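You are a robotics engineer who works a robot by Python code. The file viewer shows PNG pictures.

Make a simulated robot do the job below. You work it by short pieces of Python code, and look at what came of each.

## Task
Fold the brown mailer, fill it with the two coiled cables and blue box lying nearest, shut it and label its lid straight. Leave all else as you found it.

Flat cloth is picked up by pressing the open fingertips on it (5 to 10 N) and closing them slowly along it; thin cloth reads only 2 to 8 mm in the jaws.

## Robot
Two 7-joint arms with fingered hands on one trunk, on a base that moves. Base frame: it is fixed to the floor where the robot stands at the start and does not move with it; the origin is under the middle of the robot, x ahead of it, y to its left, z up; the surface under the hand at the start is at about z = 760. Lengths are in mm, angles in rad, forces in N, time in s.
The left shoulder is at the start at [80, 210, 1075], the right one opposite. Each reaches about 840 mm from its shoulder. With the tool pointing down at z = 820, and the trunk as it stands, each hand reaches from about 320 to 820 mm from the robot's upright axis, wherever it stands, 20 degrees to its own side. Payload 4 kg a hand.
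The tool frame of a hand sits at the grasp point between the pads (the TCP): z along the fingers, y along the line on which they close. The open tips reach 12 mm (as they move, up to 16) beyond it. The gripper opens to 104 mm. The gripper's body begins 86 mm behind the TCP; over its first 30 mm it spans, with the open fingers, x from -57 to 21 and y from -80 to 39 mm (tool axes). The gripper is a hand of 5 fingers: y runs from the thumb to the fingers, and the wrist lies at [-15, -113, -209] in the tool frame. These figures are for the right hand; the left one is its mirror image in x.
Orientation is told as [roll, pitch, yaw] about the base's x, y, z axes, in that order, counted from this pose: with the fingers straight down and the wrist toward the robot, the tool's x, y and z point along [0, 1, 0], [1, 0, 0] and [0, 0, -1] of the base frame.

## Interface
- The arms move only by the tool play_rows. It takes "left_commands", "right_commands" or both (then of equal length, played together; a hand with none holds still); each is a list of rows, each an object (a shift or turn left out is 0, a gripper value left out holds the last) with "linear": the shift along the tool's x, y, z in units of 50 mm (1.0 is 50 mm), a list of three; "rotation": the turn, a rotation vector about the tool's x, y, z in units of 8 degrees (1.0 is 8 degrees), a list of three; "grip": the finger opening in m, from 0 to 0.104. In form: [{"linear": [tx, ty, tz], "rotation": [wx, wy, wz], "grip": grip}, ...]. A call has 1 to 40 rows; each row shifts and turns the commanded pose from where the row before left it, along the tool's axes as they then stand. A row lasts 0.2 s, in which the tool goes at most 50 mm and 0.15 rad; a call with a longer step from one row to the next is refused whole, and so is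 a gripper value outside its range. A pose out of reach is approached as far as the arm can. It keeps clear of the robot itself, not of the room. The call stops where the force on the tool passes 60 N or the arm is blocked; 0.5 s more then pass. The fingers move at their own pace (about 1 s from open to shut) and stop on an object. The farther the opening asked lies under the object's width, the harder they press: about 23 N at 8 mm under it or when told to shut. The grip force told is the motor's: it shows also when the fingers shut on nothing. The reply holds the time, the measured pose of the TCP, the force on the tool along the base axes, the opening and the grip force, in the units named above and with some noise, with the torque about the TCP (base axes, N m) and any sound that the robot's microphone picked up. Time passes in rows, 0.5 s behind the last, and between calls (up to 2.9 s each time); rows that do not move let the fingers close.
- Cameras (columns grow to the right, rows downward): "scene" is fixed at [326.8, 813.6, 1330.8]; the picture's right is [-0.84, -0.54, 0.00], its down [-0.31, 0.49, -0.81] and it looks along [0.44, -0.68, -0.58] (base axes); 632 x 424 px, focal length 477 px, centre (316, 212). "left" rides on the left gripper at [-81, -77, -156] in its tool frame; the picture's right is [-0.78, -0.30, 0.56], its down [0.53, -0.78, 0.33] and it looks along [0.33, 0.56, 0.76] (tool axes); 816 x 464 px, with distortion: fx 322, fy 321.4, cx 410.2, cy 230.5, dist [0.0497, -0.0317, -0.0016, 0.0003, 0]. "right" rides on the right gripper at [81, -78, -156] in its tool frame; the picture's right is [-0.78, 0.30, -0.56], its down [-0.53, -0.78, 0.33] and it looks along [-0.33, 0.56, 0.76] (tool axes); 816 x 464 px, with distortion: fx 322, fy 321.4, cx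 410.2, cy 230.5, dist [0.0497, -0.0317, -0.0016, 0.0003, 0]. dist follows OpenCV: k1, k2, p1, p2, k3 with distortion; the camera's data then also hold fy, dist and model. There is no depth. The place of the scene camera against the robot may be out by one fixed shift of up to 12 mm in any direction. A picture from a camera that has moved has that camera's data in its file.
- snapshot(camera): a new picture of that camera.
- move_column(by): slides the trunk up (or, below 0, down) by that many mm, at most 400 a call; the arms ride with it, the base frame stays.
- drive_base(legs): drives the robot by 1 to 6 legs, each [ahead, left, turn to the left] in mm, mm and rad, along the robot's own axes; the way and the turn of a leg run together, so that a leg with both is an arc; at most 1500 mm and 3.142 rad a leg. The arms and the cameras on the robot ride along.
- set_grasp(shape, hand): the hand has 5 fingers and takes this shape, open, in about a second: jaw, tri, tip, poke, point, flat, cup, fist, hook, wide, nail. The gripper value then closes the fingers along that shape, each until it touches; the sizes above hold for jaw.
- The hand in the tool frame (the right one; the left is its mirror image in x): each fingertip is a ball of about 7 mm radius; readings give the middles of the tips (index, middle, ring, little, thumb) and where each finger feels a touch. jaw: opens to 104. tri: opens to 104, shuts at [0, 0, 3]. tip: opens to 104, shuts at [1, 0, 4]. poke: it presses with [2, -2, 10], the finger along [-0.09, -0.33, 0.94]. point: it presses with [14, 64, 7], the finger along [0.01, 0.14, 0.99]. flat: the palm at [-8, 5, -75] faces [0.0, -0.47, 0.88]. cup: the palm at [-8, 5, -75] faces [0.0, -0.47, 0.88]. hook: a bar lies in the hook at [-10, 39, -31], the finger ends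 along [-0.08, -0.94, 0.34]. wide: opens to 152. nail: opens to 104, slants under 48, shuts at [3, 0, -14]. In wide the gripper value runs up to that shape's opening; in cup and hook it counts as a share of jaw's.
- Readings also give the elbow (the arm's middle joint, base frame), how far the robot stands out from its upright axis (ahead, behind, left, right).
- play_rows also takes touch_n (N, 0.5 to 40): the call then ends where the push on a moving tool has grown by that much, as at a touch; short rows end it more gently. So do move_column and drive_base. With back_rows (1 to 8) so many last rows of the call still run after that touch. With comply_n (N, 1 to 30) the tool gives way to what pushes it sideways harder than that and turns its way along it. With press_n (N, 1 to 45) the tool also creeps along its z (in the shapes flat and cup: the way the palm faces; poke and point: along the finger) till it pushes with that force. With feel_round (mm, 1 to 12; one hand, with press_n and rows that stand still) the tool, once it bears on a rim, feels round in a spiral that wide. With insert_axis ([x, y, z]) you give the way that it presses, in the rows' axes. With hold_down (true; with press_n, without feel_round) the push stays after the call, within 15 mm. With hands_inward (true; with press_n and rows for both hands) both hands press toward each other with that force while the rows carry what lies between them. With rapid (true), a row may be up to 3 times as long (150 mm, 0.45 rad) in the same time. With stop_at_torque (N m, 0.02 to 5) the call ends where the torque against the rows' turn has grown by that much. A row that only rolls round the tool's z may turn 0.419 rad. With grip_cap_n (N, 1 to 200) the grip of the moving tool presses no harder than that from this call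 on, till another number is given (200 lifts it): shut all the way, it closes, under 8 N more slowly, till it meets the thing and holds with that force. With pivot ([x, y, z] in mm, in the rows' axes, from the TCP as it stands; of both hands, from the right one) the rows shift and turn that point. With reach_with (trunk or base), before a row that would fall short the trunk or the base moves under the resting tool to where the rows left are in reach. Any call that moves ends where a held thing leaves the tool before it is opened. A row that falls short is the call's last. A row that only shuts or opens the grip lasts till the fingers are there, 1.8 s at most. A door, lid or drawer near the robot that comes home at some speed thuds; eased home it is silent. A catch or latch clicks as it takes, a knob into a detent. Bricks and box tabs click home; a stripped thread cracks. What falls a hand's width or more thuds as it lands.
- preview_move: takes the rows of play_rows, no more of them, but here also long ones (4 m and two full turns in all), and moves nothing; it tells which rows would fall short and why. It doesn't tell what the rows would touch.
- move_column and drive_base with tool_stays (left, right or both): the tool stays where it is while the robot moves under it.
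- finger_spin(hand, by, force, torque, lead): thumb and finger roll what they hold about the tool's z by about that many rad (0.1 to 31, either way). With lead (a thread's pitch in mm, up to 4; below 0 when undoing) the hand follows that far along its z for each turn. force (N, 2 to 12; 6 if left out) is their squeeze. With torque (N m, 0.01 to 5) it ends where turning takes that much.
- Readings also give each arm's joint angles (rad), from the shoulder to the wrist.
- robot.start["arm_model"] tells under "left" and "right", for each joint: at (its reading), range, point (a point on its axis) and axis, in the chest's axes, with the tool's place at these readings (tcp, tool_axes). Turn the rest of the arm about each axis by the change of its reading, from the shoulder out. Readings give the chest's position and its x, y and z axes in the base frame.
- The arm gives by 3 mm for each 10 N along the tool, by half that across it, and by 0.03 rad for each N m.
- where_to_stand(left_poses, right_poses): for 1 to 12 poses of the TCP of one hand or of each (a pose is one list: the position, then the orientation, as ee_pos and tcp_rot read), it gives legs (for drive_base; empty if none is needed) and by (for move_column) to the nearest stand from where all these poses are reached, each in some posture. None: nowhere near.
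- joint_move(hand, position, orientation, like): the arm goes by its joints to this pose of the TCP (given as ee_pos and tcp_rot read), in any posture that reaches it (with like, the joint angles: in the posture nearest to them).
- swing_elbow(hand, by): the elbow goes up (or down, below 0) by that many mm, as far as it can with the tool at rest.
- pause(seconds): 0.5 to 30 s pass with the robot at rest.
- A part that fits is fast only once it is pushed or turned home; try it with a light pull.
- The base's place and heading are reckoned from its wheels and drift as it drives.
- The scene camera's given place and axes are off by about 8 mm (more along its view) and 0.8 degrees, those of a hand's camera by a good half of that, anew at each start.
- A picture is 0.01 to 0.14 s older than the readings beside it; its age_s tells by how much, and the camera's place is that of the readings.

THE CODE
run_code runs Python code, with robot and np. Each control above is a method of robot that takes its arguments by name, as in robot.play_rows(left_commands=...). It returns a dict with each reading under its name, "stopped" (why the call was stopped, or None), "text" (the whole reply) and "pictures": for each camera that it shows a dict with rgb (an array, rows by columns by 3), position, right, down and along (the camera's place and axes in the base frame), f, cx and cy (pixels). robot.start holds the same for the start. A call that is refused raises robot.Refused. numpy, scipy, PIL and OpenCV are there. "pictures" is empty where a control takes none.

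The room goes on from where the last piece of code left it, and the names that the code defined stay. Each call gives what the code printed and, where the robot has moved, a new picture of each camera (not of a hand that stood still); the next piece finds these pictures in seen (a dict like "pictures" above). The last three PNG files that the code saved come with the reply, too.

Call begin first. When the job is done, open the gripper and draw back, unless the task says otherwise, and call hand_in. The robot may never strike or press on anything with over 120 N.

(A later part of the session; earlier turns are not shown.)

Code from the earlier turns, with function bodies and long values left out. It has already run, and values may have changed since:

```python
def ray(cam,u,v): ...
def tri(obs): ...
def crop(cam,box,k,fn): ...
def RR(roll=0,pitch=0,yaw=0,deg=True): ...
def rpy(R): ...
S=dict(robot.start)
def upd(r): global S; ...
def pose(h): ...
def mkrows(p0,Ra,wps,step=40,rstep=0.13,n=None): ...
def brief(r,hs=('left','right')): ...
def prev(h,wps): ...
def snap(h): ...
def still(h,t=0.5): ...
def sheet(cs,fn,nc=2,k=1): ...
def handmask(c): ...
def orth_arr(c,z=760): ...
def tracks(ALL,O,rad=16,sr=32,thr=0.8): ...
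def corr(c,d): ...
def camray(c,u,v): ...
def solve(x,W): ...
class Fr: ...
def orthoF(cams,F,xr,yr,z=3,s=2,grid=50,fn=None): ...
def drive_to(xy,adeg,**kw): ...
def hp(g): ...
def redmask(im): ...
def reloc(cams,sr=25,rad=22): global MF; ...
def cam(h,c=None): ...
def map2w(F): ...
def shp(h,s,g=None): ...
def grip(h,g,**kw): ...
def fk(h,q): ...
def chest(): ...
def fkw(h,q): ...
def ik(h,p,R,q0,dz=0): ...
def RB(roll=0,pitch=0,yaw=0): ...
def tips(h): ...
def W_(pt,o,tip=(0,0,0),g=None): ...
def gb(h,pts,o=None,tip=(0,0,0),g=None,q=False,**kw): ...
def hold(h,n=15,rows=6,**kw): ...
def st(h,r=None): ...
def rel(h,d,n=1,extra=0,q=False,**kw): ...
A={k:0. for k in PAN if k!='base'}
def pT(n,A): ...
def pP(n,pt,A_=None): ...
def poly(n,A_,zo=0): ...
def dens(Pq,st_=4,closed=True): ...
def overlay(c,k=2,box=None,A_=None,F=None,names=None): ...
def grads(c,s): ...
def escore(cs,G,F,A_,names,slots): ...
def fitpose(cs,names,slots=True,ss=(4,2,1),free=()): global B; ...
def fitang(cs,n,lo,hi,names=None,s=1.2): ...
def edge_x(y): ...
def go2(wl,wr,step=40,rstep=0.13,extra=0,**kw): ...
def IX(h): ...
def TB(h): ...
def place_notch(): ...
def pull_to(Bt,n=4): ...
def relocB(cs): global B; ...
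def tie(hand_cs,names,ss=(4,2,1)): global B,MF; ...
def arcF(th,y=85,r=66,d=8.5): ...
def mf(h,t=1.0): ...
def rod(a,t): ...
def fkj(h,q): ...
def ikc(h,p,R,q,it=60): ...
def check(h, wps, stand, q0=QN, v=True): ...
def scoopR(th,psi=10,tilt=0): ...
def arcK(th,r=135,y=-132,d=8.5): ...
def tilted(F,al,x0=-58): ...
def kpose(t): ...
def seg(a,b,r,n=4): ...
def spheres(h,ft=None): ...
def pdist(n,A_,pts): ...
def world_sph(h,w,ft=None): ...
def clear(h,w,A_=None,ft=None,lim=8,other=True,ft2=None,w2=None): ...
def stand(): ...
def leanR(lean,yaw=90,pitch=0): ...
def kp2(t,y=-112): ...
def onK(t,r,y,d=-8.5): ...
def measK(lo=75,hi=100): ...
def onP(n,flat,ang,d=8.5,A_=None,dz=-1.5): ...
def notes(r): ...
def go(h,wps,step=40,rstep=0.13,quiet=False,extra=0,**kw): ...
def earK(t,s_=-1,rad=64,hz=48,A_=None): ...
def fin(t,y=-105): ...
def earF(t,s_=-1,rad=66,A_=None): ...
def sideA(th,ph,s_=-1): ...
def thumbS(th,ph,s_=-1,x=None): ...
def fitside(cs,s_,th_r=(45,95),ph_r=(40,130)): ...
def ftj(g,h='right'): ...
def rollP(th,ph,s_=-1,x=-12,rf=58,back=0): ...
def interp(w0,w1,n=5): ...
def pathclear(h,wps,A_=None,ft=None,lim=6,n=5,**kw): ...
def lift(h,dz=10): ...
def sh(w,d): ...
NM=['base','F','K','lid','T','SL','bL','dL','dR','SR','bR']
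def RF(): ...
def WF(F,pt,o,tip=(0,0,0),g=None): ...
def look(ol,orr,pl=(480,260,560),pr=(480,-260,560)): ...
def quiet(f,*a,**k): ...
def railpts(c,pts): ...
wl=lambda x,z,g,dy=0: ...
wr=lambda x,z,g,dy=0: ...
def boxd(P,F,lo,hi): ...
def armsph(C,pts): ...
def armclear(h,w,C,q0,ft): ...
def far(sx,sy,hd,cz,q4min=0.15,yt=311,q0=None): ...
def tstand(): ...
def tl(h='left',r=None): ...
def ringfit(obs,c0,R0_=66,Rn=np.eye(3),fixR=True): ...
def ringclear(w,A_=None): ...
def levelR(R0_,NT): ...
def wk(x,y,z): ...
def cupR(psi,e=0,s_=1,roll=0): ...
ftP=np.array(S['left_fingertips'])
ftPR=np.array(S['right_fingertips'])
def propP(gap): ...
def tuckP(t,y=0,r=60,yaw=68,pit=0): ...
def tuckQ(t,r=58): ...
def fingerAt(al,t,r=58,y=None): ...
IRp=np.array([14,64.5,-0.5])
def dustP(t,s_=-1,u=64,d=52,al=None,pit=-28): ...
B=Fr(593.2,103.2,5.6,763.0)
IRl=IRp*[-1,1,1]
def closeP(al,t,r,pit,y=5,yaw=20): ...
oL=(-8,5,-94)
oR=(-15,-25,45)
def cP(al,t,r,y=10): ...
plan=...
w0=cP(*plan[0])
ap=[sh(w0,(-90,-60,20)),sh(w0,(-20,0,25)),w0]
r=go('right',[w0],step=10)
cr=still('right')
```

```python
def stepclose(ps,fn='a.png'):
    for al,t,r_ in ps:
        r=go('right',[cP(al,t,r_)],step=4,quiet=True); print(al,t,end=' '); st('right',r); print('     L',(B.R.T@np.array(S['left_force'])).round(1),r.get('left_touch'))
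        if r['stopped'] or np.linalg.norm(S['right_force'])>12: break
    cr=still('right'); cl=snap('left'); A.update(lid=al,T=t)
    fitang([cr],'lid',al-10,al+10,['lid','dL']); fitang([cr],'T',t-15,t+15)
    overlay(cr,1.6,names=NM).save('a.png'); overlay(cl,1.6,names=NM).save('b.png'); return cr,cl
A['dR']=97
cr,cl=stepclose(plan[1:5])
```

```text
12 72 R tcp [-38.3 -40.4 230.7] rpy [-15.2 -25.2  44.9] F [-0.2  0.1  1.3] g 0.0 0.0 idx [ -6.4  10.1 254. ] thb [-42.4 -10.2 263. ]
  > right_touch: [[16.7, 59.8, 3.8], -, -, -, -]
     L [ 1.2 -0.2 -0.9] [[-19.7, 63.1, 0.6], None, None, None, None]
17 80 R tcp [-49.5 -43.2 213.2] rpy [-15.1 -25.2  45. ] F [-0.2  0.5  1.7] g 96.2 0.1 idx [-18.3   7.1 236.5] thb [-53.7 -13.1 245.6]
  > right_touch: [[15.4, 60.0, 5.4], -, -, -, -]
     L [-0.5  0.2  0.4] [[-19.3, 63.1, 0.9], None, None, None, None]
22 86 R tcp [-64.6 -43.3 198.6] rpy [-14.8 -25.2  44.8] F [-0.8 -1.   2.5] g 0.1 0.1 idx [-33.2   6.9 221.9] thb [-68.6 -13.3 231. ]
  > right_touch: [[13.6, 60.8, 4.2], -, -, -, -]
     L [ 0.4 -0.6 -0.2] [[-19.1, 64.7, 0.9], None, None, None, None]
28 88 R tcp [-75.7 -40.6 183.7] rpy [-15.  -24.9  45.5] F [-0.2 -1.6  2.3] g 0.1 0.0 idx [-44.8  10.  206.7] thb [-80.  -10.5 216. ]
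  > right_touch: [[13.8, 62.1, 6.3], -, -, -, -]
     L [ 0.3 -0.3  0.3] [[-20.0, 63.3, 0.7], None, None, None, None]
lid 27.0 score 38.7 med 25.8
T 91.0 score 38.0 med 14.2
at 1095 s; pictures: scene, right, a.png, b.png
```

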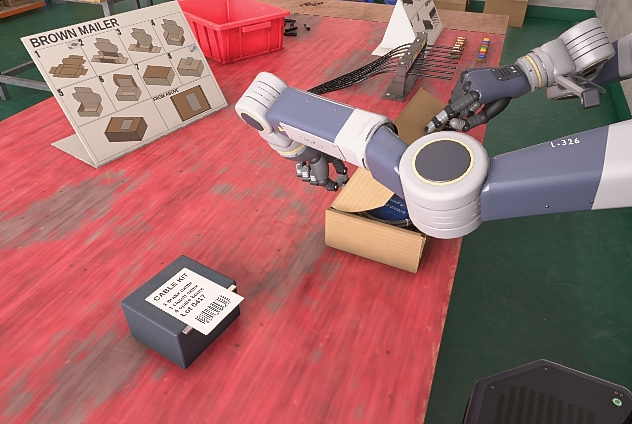

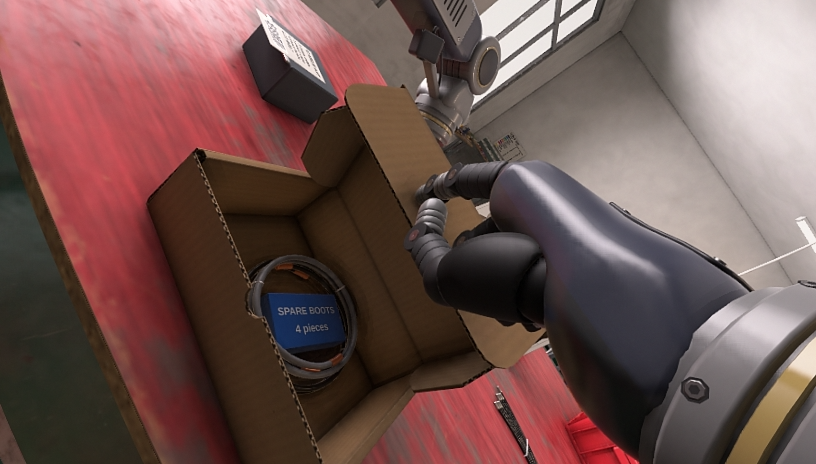

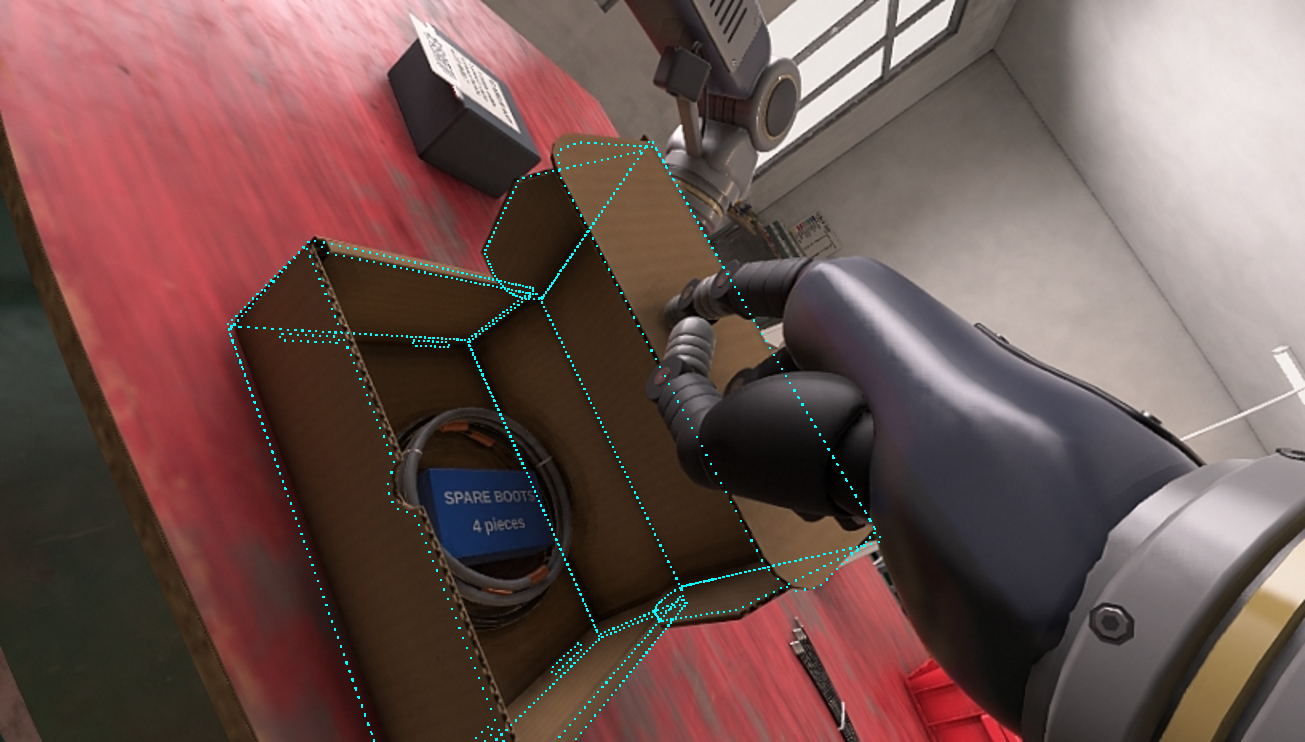

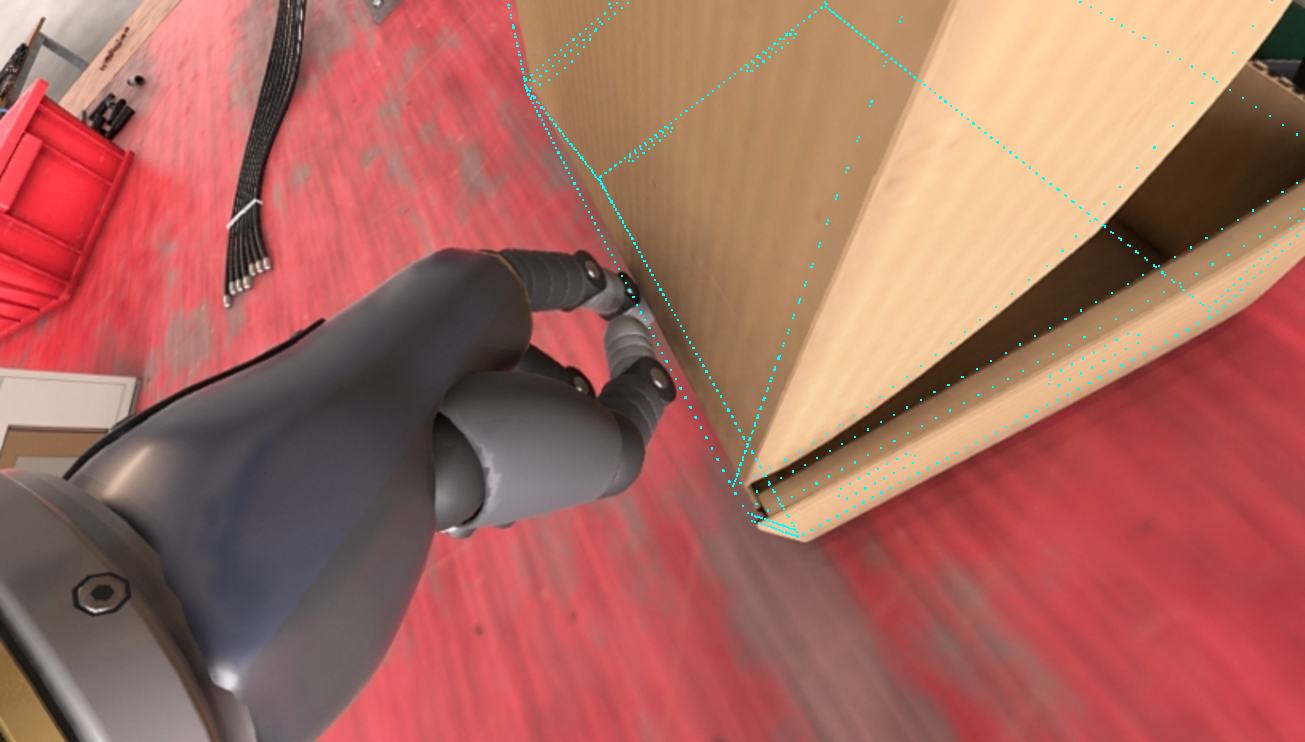

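```python
cr,cl=stepclose(plan[5:8])
```

```text
35 90 R tcp [-90.2 -42.5 165.6] rpy [-14.9 -25.1  44.9] F [-1.5 -0.7  2.6] g 0.1 0.1 idx [-58.    8.5 189.8] thb [-94.2 -12.4 198. ]
  > right_touch: [[14.2, 63.6, 5.7], -, -, -, -]
     L [ 1.7 -0.6  0.4] [[-20.2, 62.7, 1.4], None, None, None, None]
42 91 R tcp [-99.5 -41.4 147.9] rpy [-15.  -25.2  45. ] F [-2.4  0.6  3. ] g 0.1 0.1 idx [-68.6   8.2 171.1] thb [-103.7  -11.3  180.3]
  > right_touch: [[10.5, 68.7, 5.0], -, -, -, -]
     L [ 0.6 -0.1 -0.4] [[-19.6, 63.5, 0.3], None, None, None, None]
48 92 R tcp [-109.6  -42.   131.6] rpy [-15.3 -24.8  45. ] F [-1.9  0.9  2.3] g 0.1 0.0 idx [-78.6   7.7 154.4] thb [-113.6  -11.6  163.7]
  > right_touch: [[10.3, 68.2, 4.9], -, -, -, -]
     L [ 0.3 -0.1  0.2] [[-20.4, 62.0, 0.5], None, None, None, None]
lid 46.5 score 26.7 med 19.3
T 105.0 score 30.7 med 12.0
at 1100 s; pictures: scene, right, left, a.png, b.png
```

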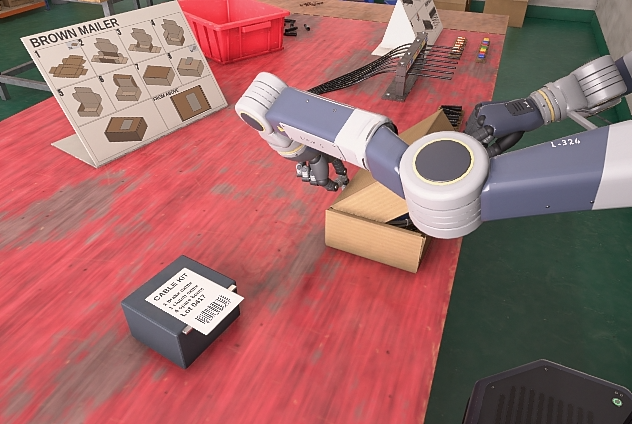

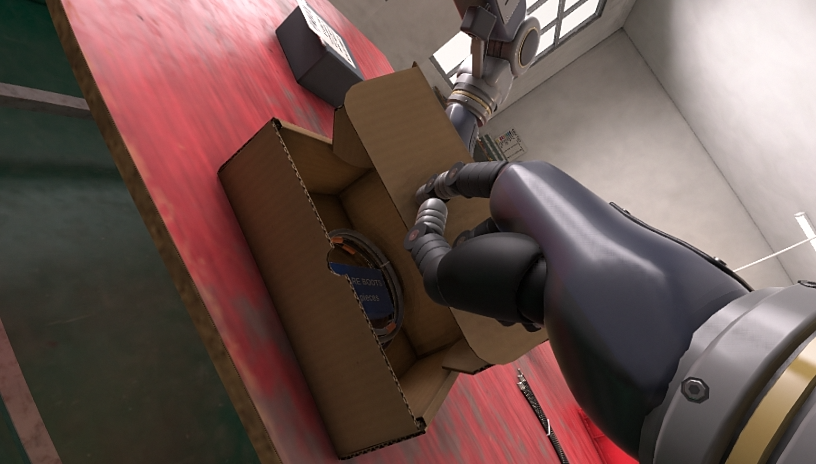

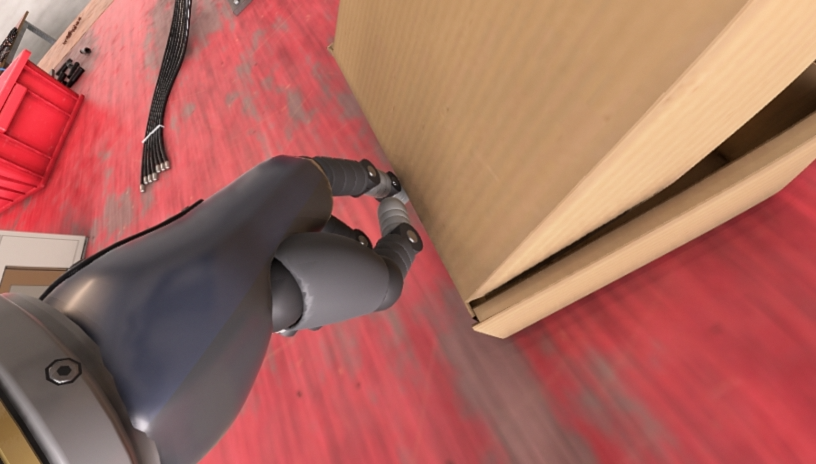

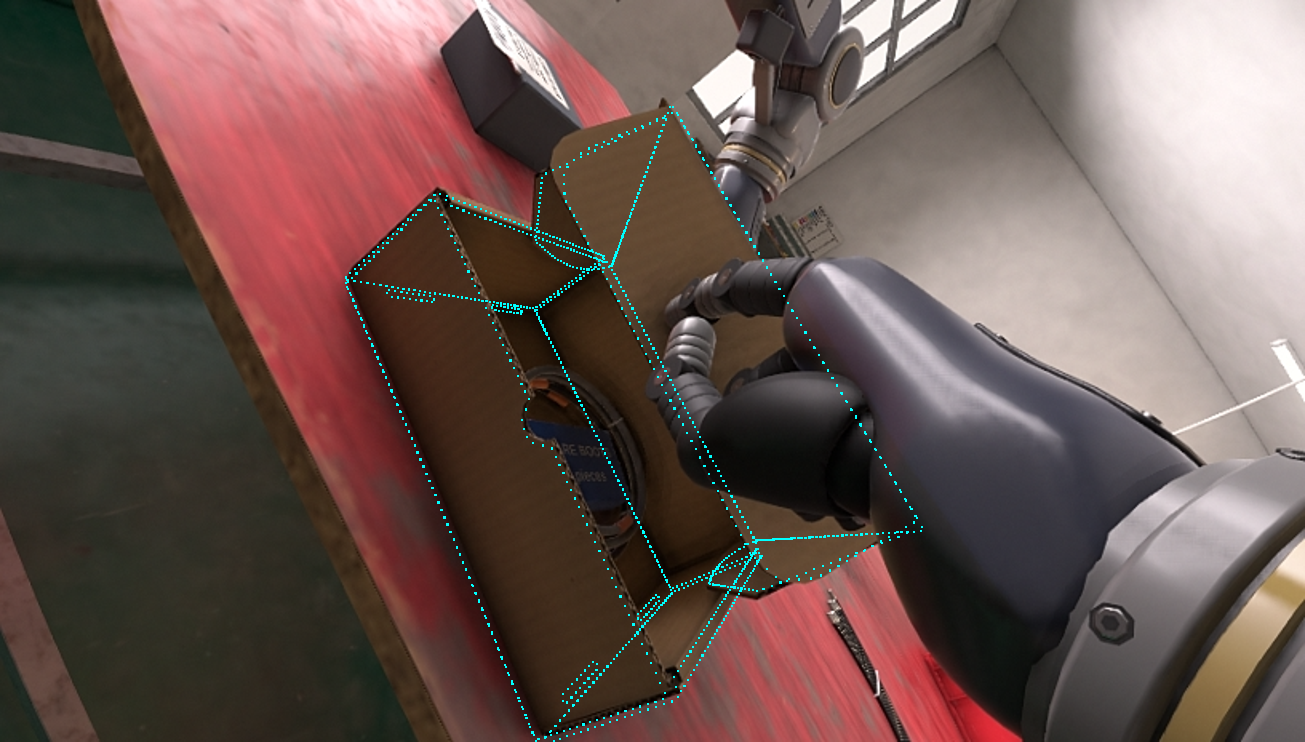

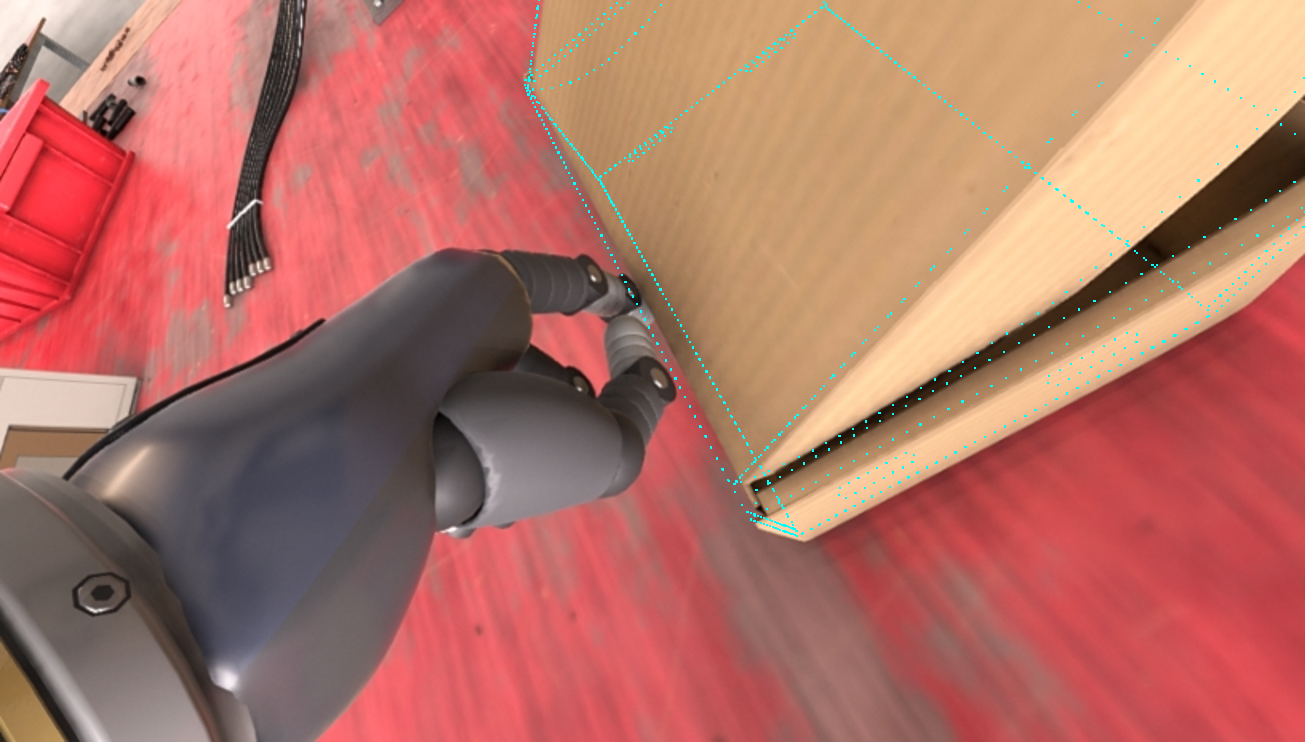

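```python
def stepclose(ps):
    for al,t,r_ in ps:
        r=go('right',[cP(al,t,r_)],step=3,quiet=True); print(al,t,end=' '); st('right',r); print('     L',(B.R.T@np.array(S['left_force'])).round(1),r.get('left_touch'))
        if r['stopped'] or np.linalg.norm(S['right_force'])>9: break
    cr=still('right'); cl=snap('left'); A.update(lid=al,T=t)
    overlay(cr,2.2,(120,20,620,464),names=['T','F','lid']).save('a.png'); crop(cr,(120,20,620,464),2.2,'b.png'); return cr,cl
cr,cl=stepclose(plan[8:11]); print(pP('T',[398,0,0]))
```

```text
54 94 R tcp [-112.8  -42.   112.5] rpy [-15.3 -25.   45.2] F [-2.3  1.7  2.1] g 96.1 0.1 idx [-82.9   7.3 134.6] thb [-117.   -11.7  144.7]
  > right_touch: [[11.4, 66.0, 6.8], -, -, -, -]
     L [1.5 0.1 0.2] [[-19.7, 62.9, 1.1], None, None, None, None]
58 97 R tcp [-114.7  -41.5  100.5] rpy [-14.7 -25.   44.9] F [-1.9 -1.   0.8] g 96.1 0.0 idx [-82.7   8.9 123.9] thb [-118.6  -11.5  132.9]
  > right_touch: [[10.1, 70.0, 4.4], -, -, -, -]
     L [ 0.6  0.9 -0.8] [[-20.6, 62.7, 1.2], None, None, None, None]
62 102 R tcp [-113.9  -42.2   89.3] rpy [-14.8 -24.6  45. ] F [-1.8 -0.2  1.4] g 96.1 0.0 idx [-81.8   8.4 112.3] thb [-117.7  -11.9  121.6]
  > right_touch: [[11.0, 69.1, 4.5], -, -, -, -]
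     L [ 1.6  0.2 -0.4] [[-18.9, 62.1, 1.4], None, None, None, None]
[-78.66229109   0.          90.43624805]
at 1105 s; pictures: scene, right, a.png, b.png
```

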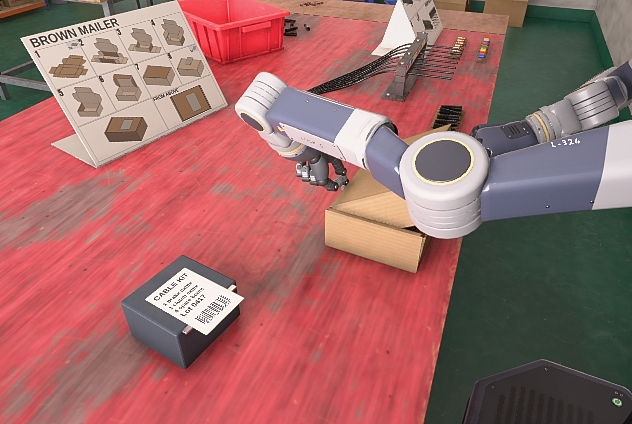

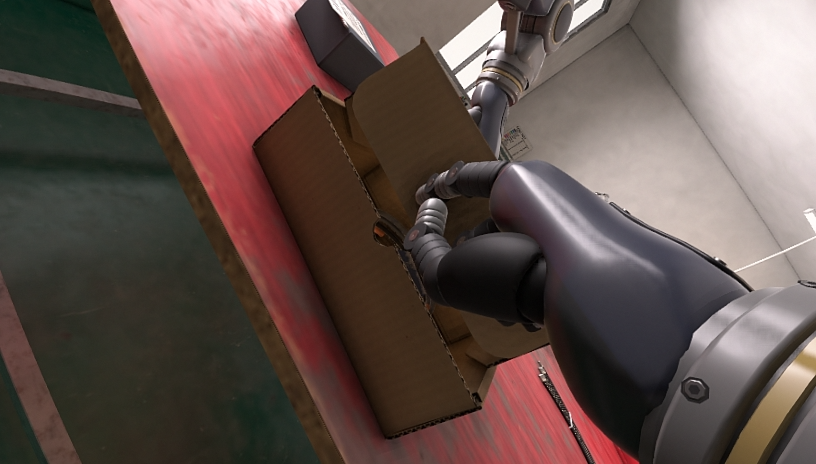

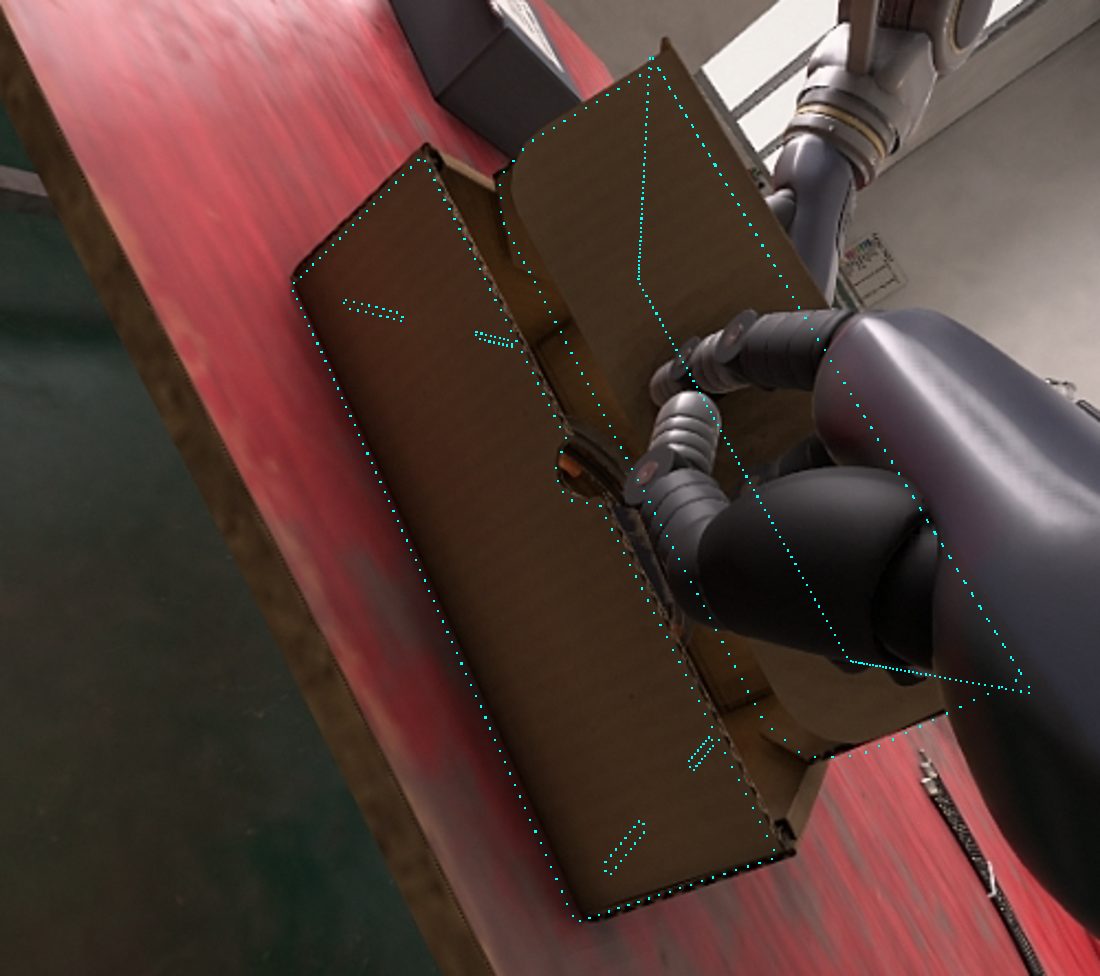

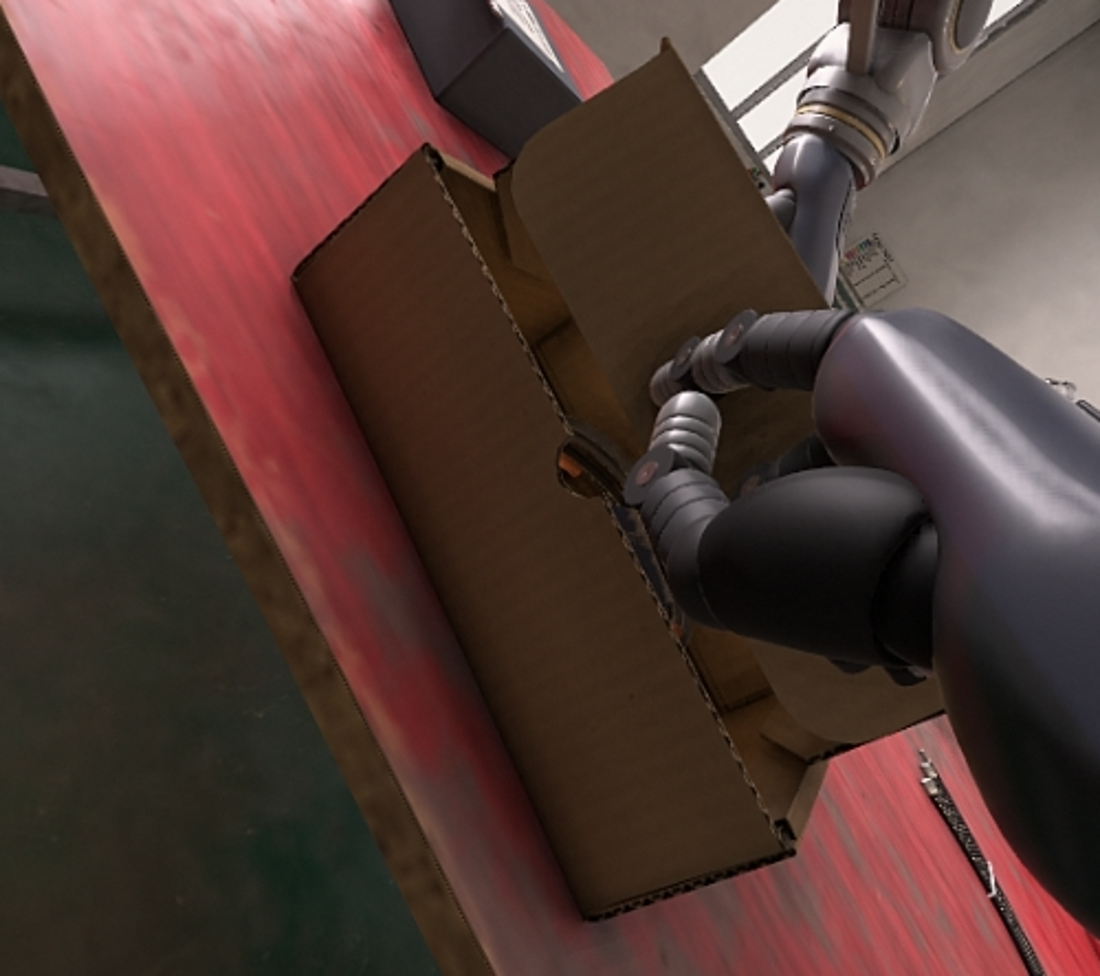

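```python
for p in [(65,103.5,49),(68,103.5,49),(70.5,103,49)]: print(fingerAt(*p,10).round(1))
cr,cl=stepclose([(65,103.5,49),(68,103.5,49),(70.3,103,49)])
```

```text
[-80.9  10.  103.2]
[-81.9  10.   94.5]
[-82.9  10.   87.3]
65 103.5 R tcp [-111.6  -42.7   78.1] rpy [-15.2 -25.3  45.4] F [-2.4 -0.3  2. ] g 96.1 0.0 idx [-80.8   8.7 101.6] thb [-116.   -12.6  110.4]
  > right_touch: [[9.7, 67.6, 4.5], -, -, -, -]
     L [1.5 1.1 0. ] [[-19.3, 64.8, 2.6], None, None, None, None]
68 103.5 R tcp [-114.5  -42.9   70. ] rpy [-14.9 -25.   45. ] F [-1.8 -0.2  1.4] g 0.2 0.1 idx [-82.1   7.3  93.2] thb [-118.6  -12.8  102.4]
  > right_touch: [[9.5, 70.2, 5.0], -, -, -, -]
     L [ 2.7 -0.3 -0.5] [[-19.3, 64.6, 1.8], None, None, None, None]
70.3 103 R tcp [-115.4  -40.6   63.9] rpy [-15.  -24.9  44.9] F [-1.7 -0.5  1.5] g 0.2 0.0 idx [-83.5  10.3  86.8] thb [-119.3  -10.4   96.2]
  > right_touch: [[9.9, 69.3, 5.5], -, -, -, -]
     L [1.  0.5 1.2] [[-18.8, 63.9, 3.4], None, None, None, None]
at 1109 s; pictures: scene, right, a.png, b.png
```

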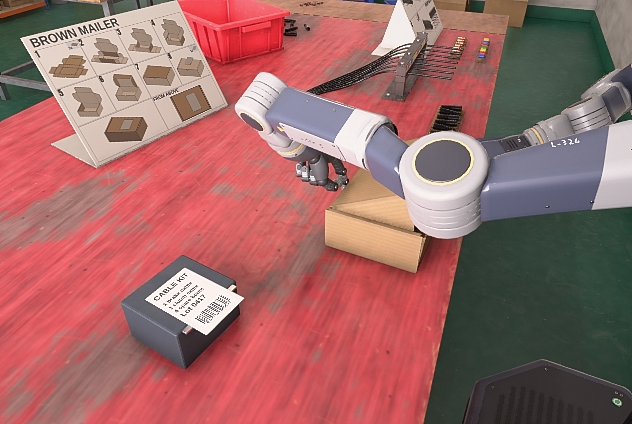

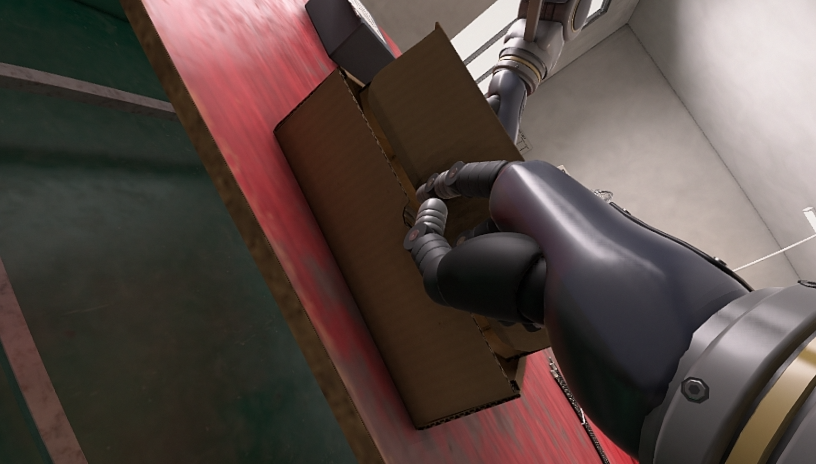

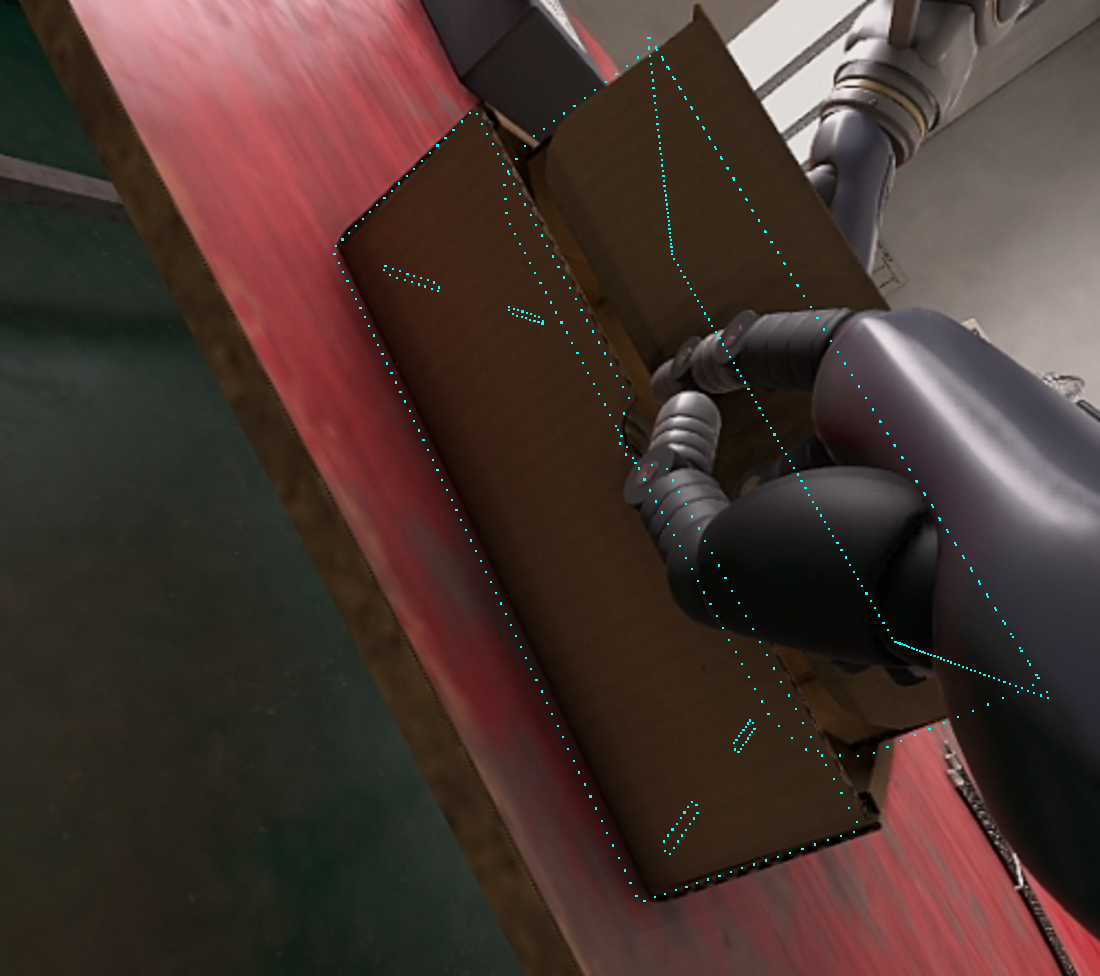

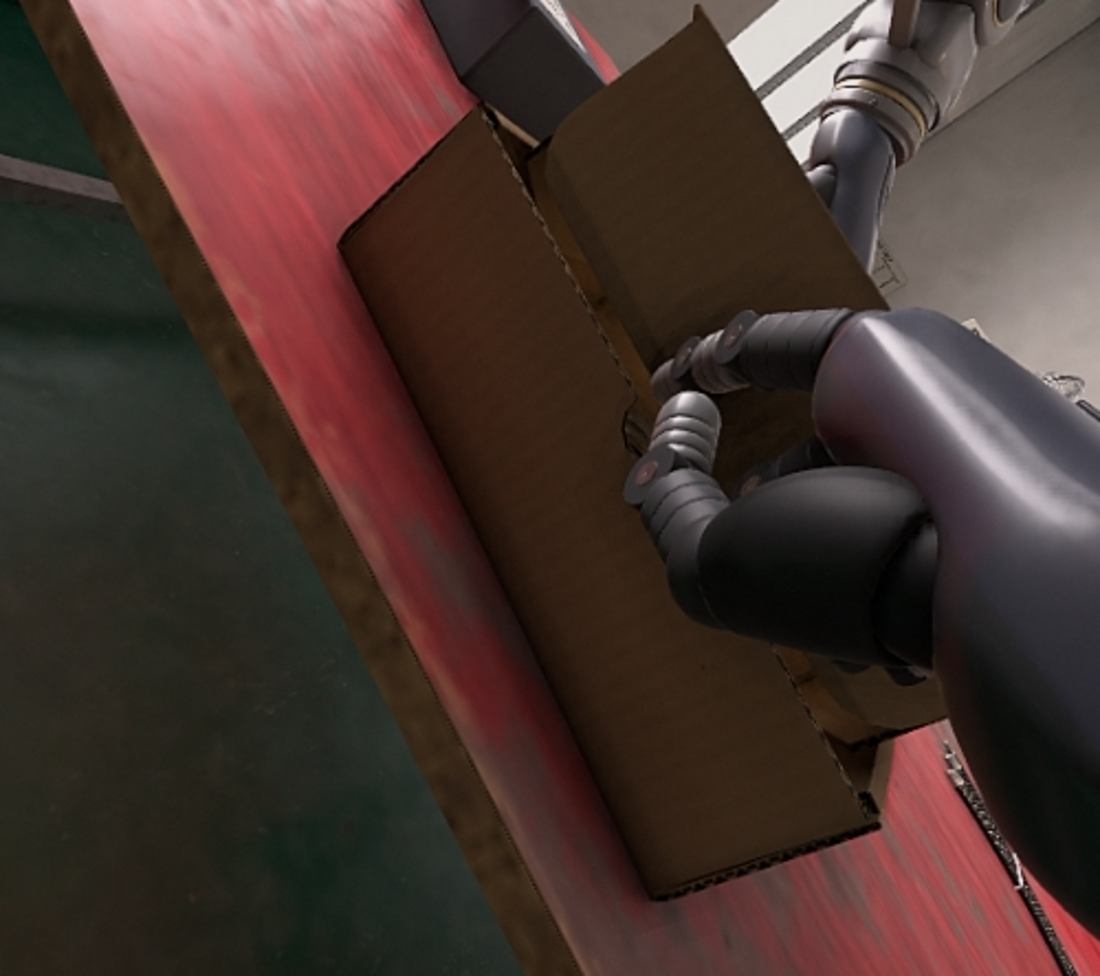

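```python
r=upd(robot.pause(seconds=3)); print(B.R.T@np.array(r['right_mean force']),B.R.T@np.array(r['left_mean force']),r['right_touch'],r['left_touch'])
cr=snap('right'); cl=snap('left')
best=[]
G=[grads(cr,1.2)]
for al in np.arange(60,72,0.5):
    for t in np.arange(96,116,1.0): best.append((escore([cr],G,B,{**A,'lid':al,'T':t},['T'],False),al,t))
best.sort(reverse=True); print(best[:6])
A.update(lid=best[0][1],T=best[0][2]); print(pP('T',[398,0,0]))
im=cr['rgb'].astype(float); cr2={**cr,'rgb':(255*(im/255)**0.6).astype(np.uint8)}
overlay(cr2,2.2,(120,20,620,464),names=['T','F','lid']).save('a.png'); overlay(cl,1.6,names=NM).save('b.png')
```

```text
[-1.81482922 -0.06320536  0.77      ] [1.62203259 0.45388356 0.05      ] [[10.0, 68.7, 5.6], None, None, None, None] [[-18.6, 63.9, 3.2], None, None, None, None]
[(np.float64(24.132789626307652), np.float64(66.0), np.float64(106.0)), (np.float64(23.951488669692267), np.float64(66.0), np.float64(107.0)), (np.float64(23.79079906318529), np.float64(66.0), np.float64(108.0)), (np.float64(23.785319394569193), np.float64(66.0), np.float64(105.0)), (np.float64(23.428558429307643), np.float64(66.0), np.float64(109.0)), (np.float64(23.164520610849507), np.float64(66.5), np.float64(110.0))]
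[-74.08373967   0.          78.0792108 ]
at 1112 s; pictures: scene, a.png, b.png
```

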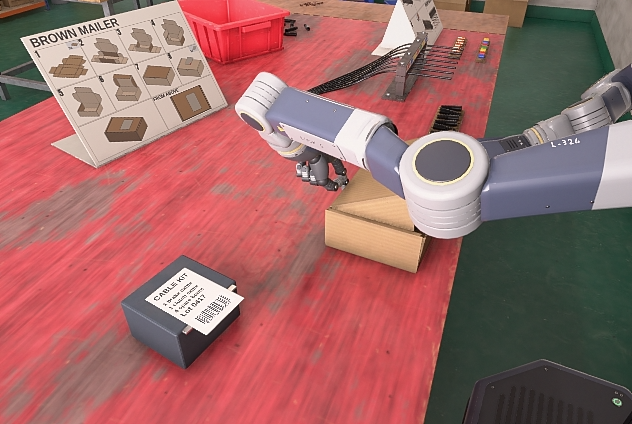

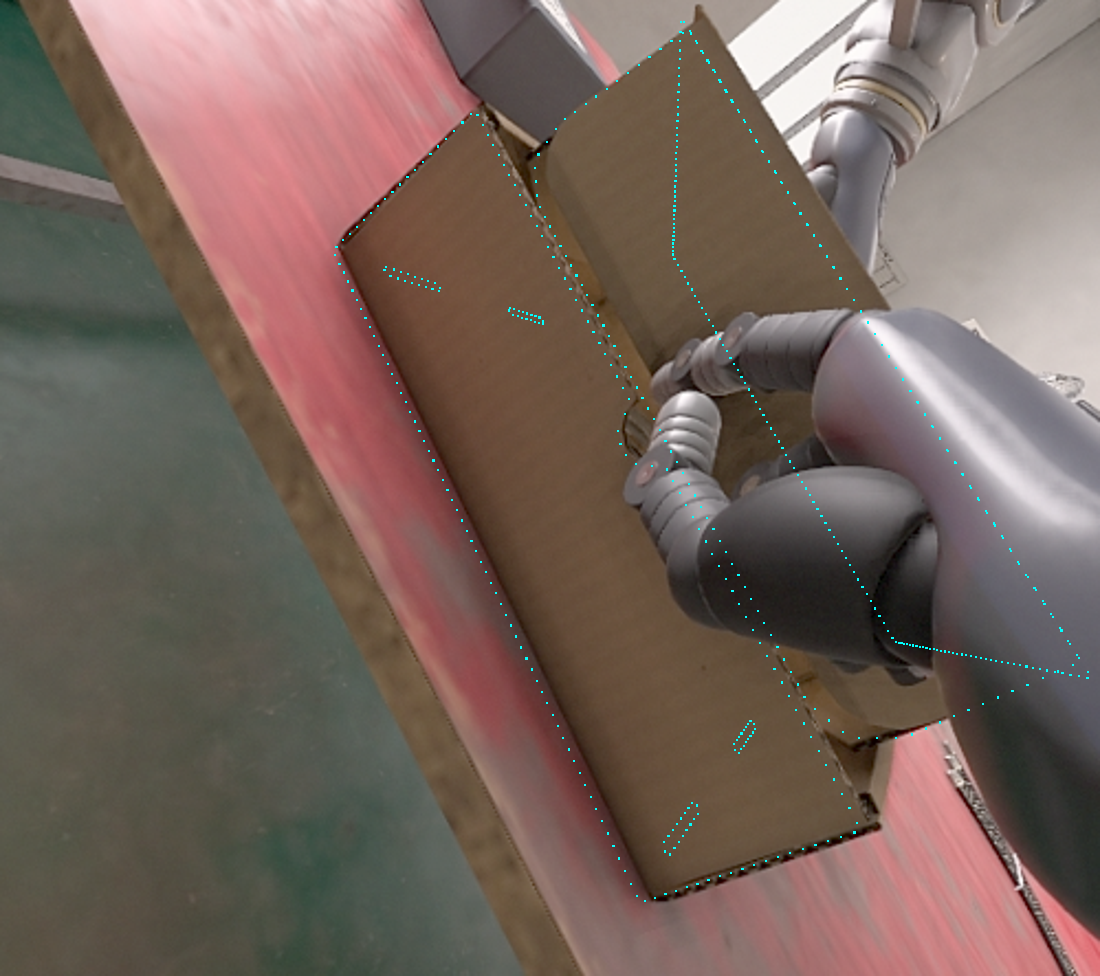

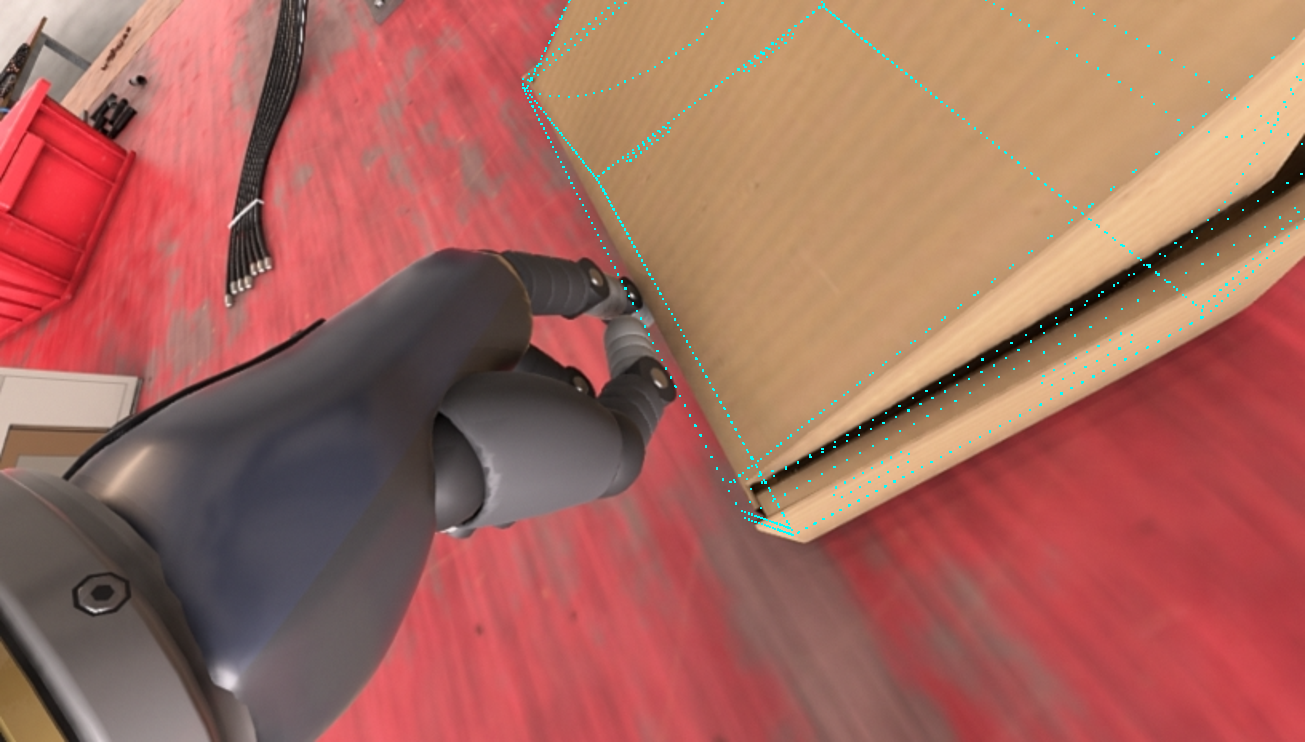

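```python
def lidP(al,u=105,y=25,off=8.5): return pP('lid',[163.5+u,y,-off],{**A,'lid':al})+[0,0,-1.5]
oL2=(-5,0,-85)
wl=[W_((98,30,64),oL,IRl),W_((98,30,105),oL,IRl),W_((50,28,140),oL2,IRl),W_(lidP(60),oL2,IRl)]
pathclear('left',wl,ft=ftP,lim=8,ft2=ftPR)
for al in (66,75,85,90): print(al,lidP(al).round(1),clear('left',W_(lidP(al),oL2,IRl),{'lid':al,'T':100},ftP,lim=10,ft2=ftPR))
r=prev('left',wl+[W_(lidP(al),oL2,IRl) for al in (66,75,85,90)])
if 'every row' in r['text']:
    r=go('left',wl[:1],step=3); st('left',r); st('right')
    r=go('left',wl[1:],step=30); st('left',r); st('right'); print(r.get('right_touch'))
    cr=snap('right'); cl=snap('left')
    cr2={**cr,'rgb':(255*(cr['rgb']/255)**0.6).astype(np.uint8)}
    overlay(cr2,2.2,(120,20,620,464),names=['T','F','lid']).save('a.png'); overlay(cl,1.6,names=NM).save('b.png')
```

```text
0 {'idx-K': -1, 'idxT-K': -2, 'thbT-K': 6, 'idx-lid': 0, 'thbT-lid': 6}
1 {'idx-K': 5, 'idxT-K': 4, 'idx-lid': 5, 'idxT-lid': 4}
2 {}
3 {}
66 [ -6.8  25.  130.3] {'idx-lid': 8, 'idxT-lid': -2}
75 [-13.7  25.  115.2] {'idx-lid': 9, 'idxT-lid': -2}
85 [-18.5  25.   97.5] {'idx-lid': 9, 'idxT-lid': -2}
90 [-19.7  25.   88.4] {'idx-lid': 9, 'idxT-lid': -2}
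every row is in reach
left fingertips at the last pose, as now bent (base frame): [[570.0, 129.0, 849.0], [586.0, 202.0, 905.0], [601.0, 208.0, 910.0], [613.0, 210.0, 912.0], [564.0, 160.0, 877.0]]
L tcp [115.4  94.2  67.5] rpy [ -8.    5.2 -94.1] F [-0.4  0.   0.6] g 0.0 0.1 idx [95.8 31.7 63.6] thb [99.2 60.8 94.4]
R tcp [-115.1  -40.9   64. ] rpy [-15.1 -25.   44.8] F [-0.9 -0.4  0.9] g 96.0 0.3 idx [-83.    9.6  88.4] thb [-119.   -10.6   96.3]
L tcp [  7.5  91.1 136.3] rpy [ -4.9  -0.3 -85.4] F [-0.  -0.1 -0.8] g 96.2 0.2 idx [ -1.8  27.7 137.8] thb [ -5.2  58.2 165.6]
R tcp [-115.2  -40.8   63. ] rpy [-15.1 -25.   44.8] F [-1.  -0.1  1.3] g 0.0 0.1 idx [-83.5   8.8  85.7] thb [-119.1  -10.6   95.3]
[[10.1, 69.7, 5.4], None, None, None, None]
at 1115 s; pictures: scene, left, a.png, b.png
```

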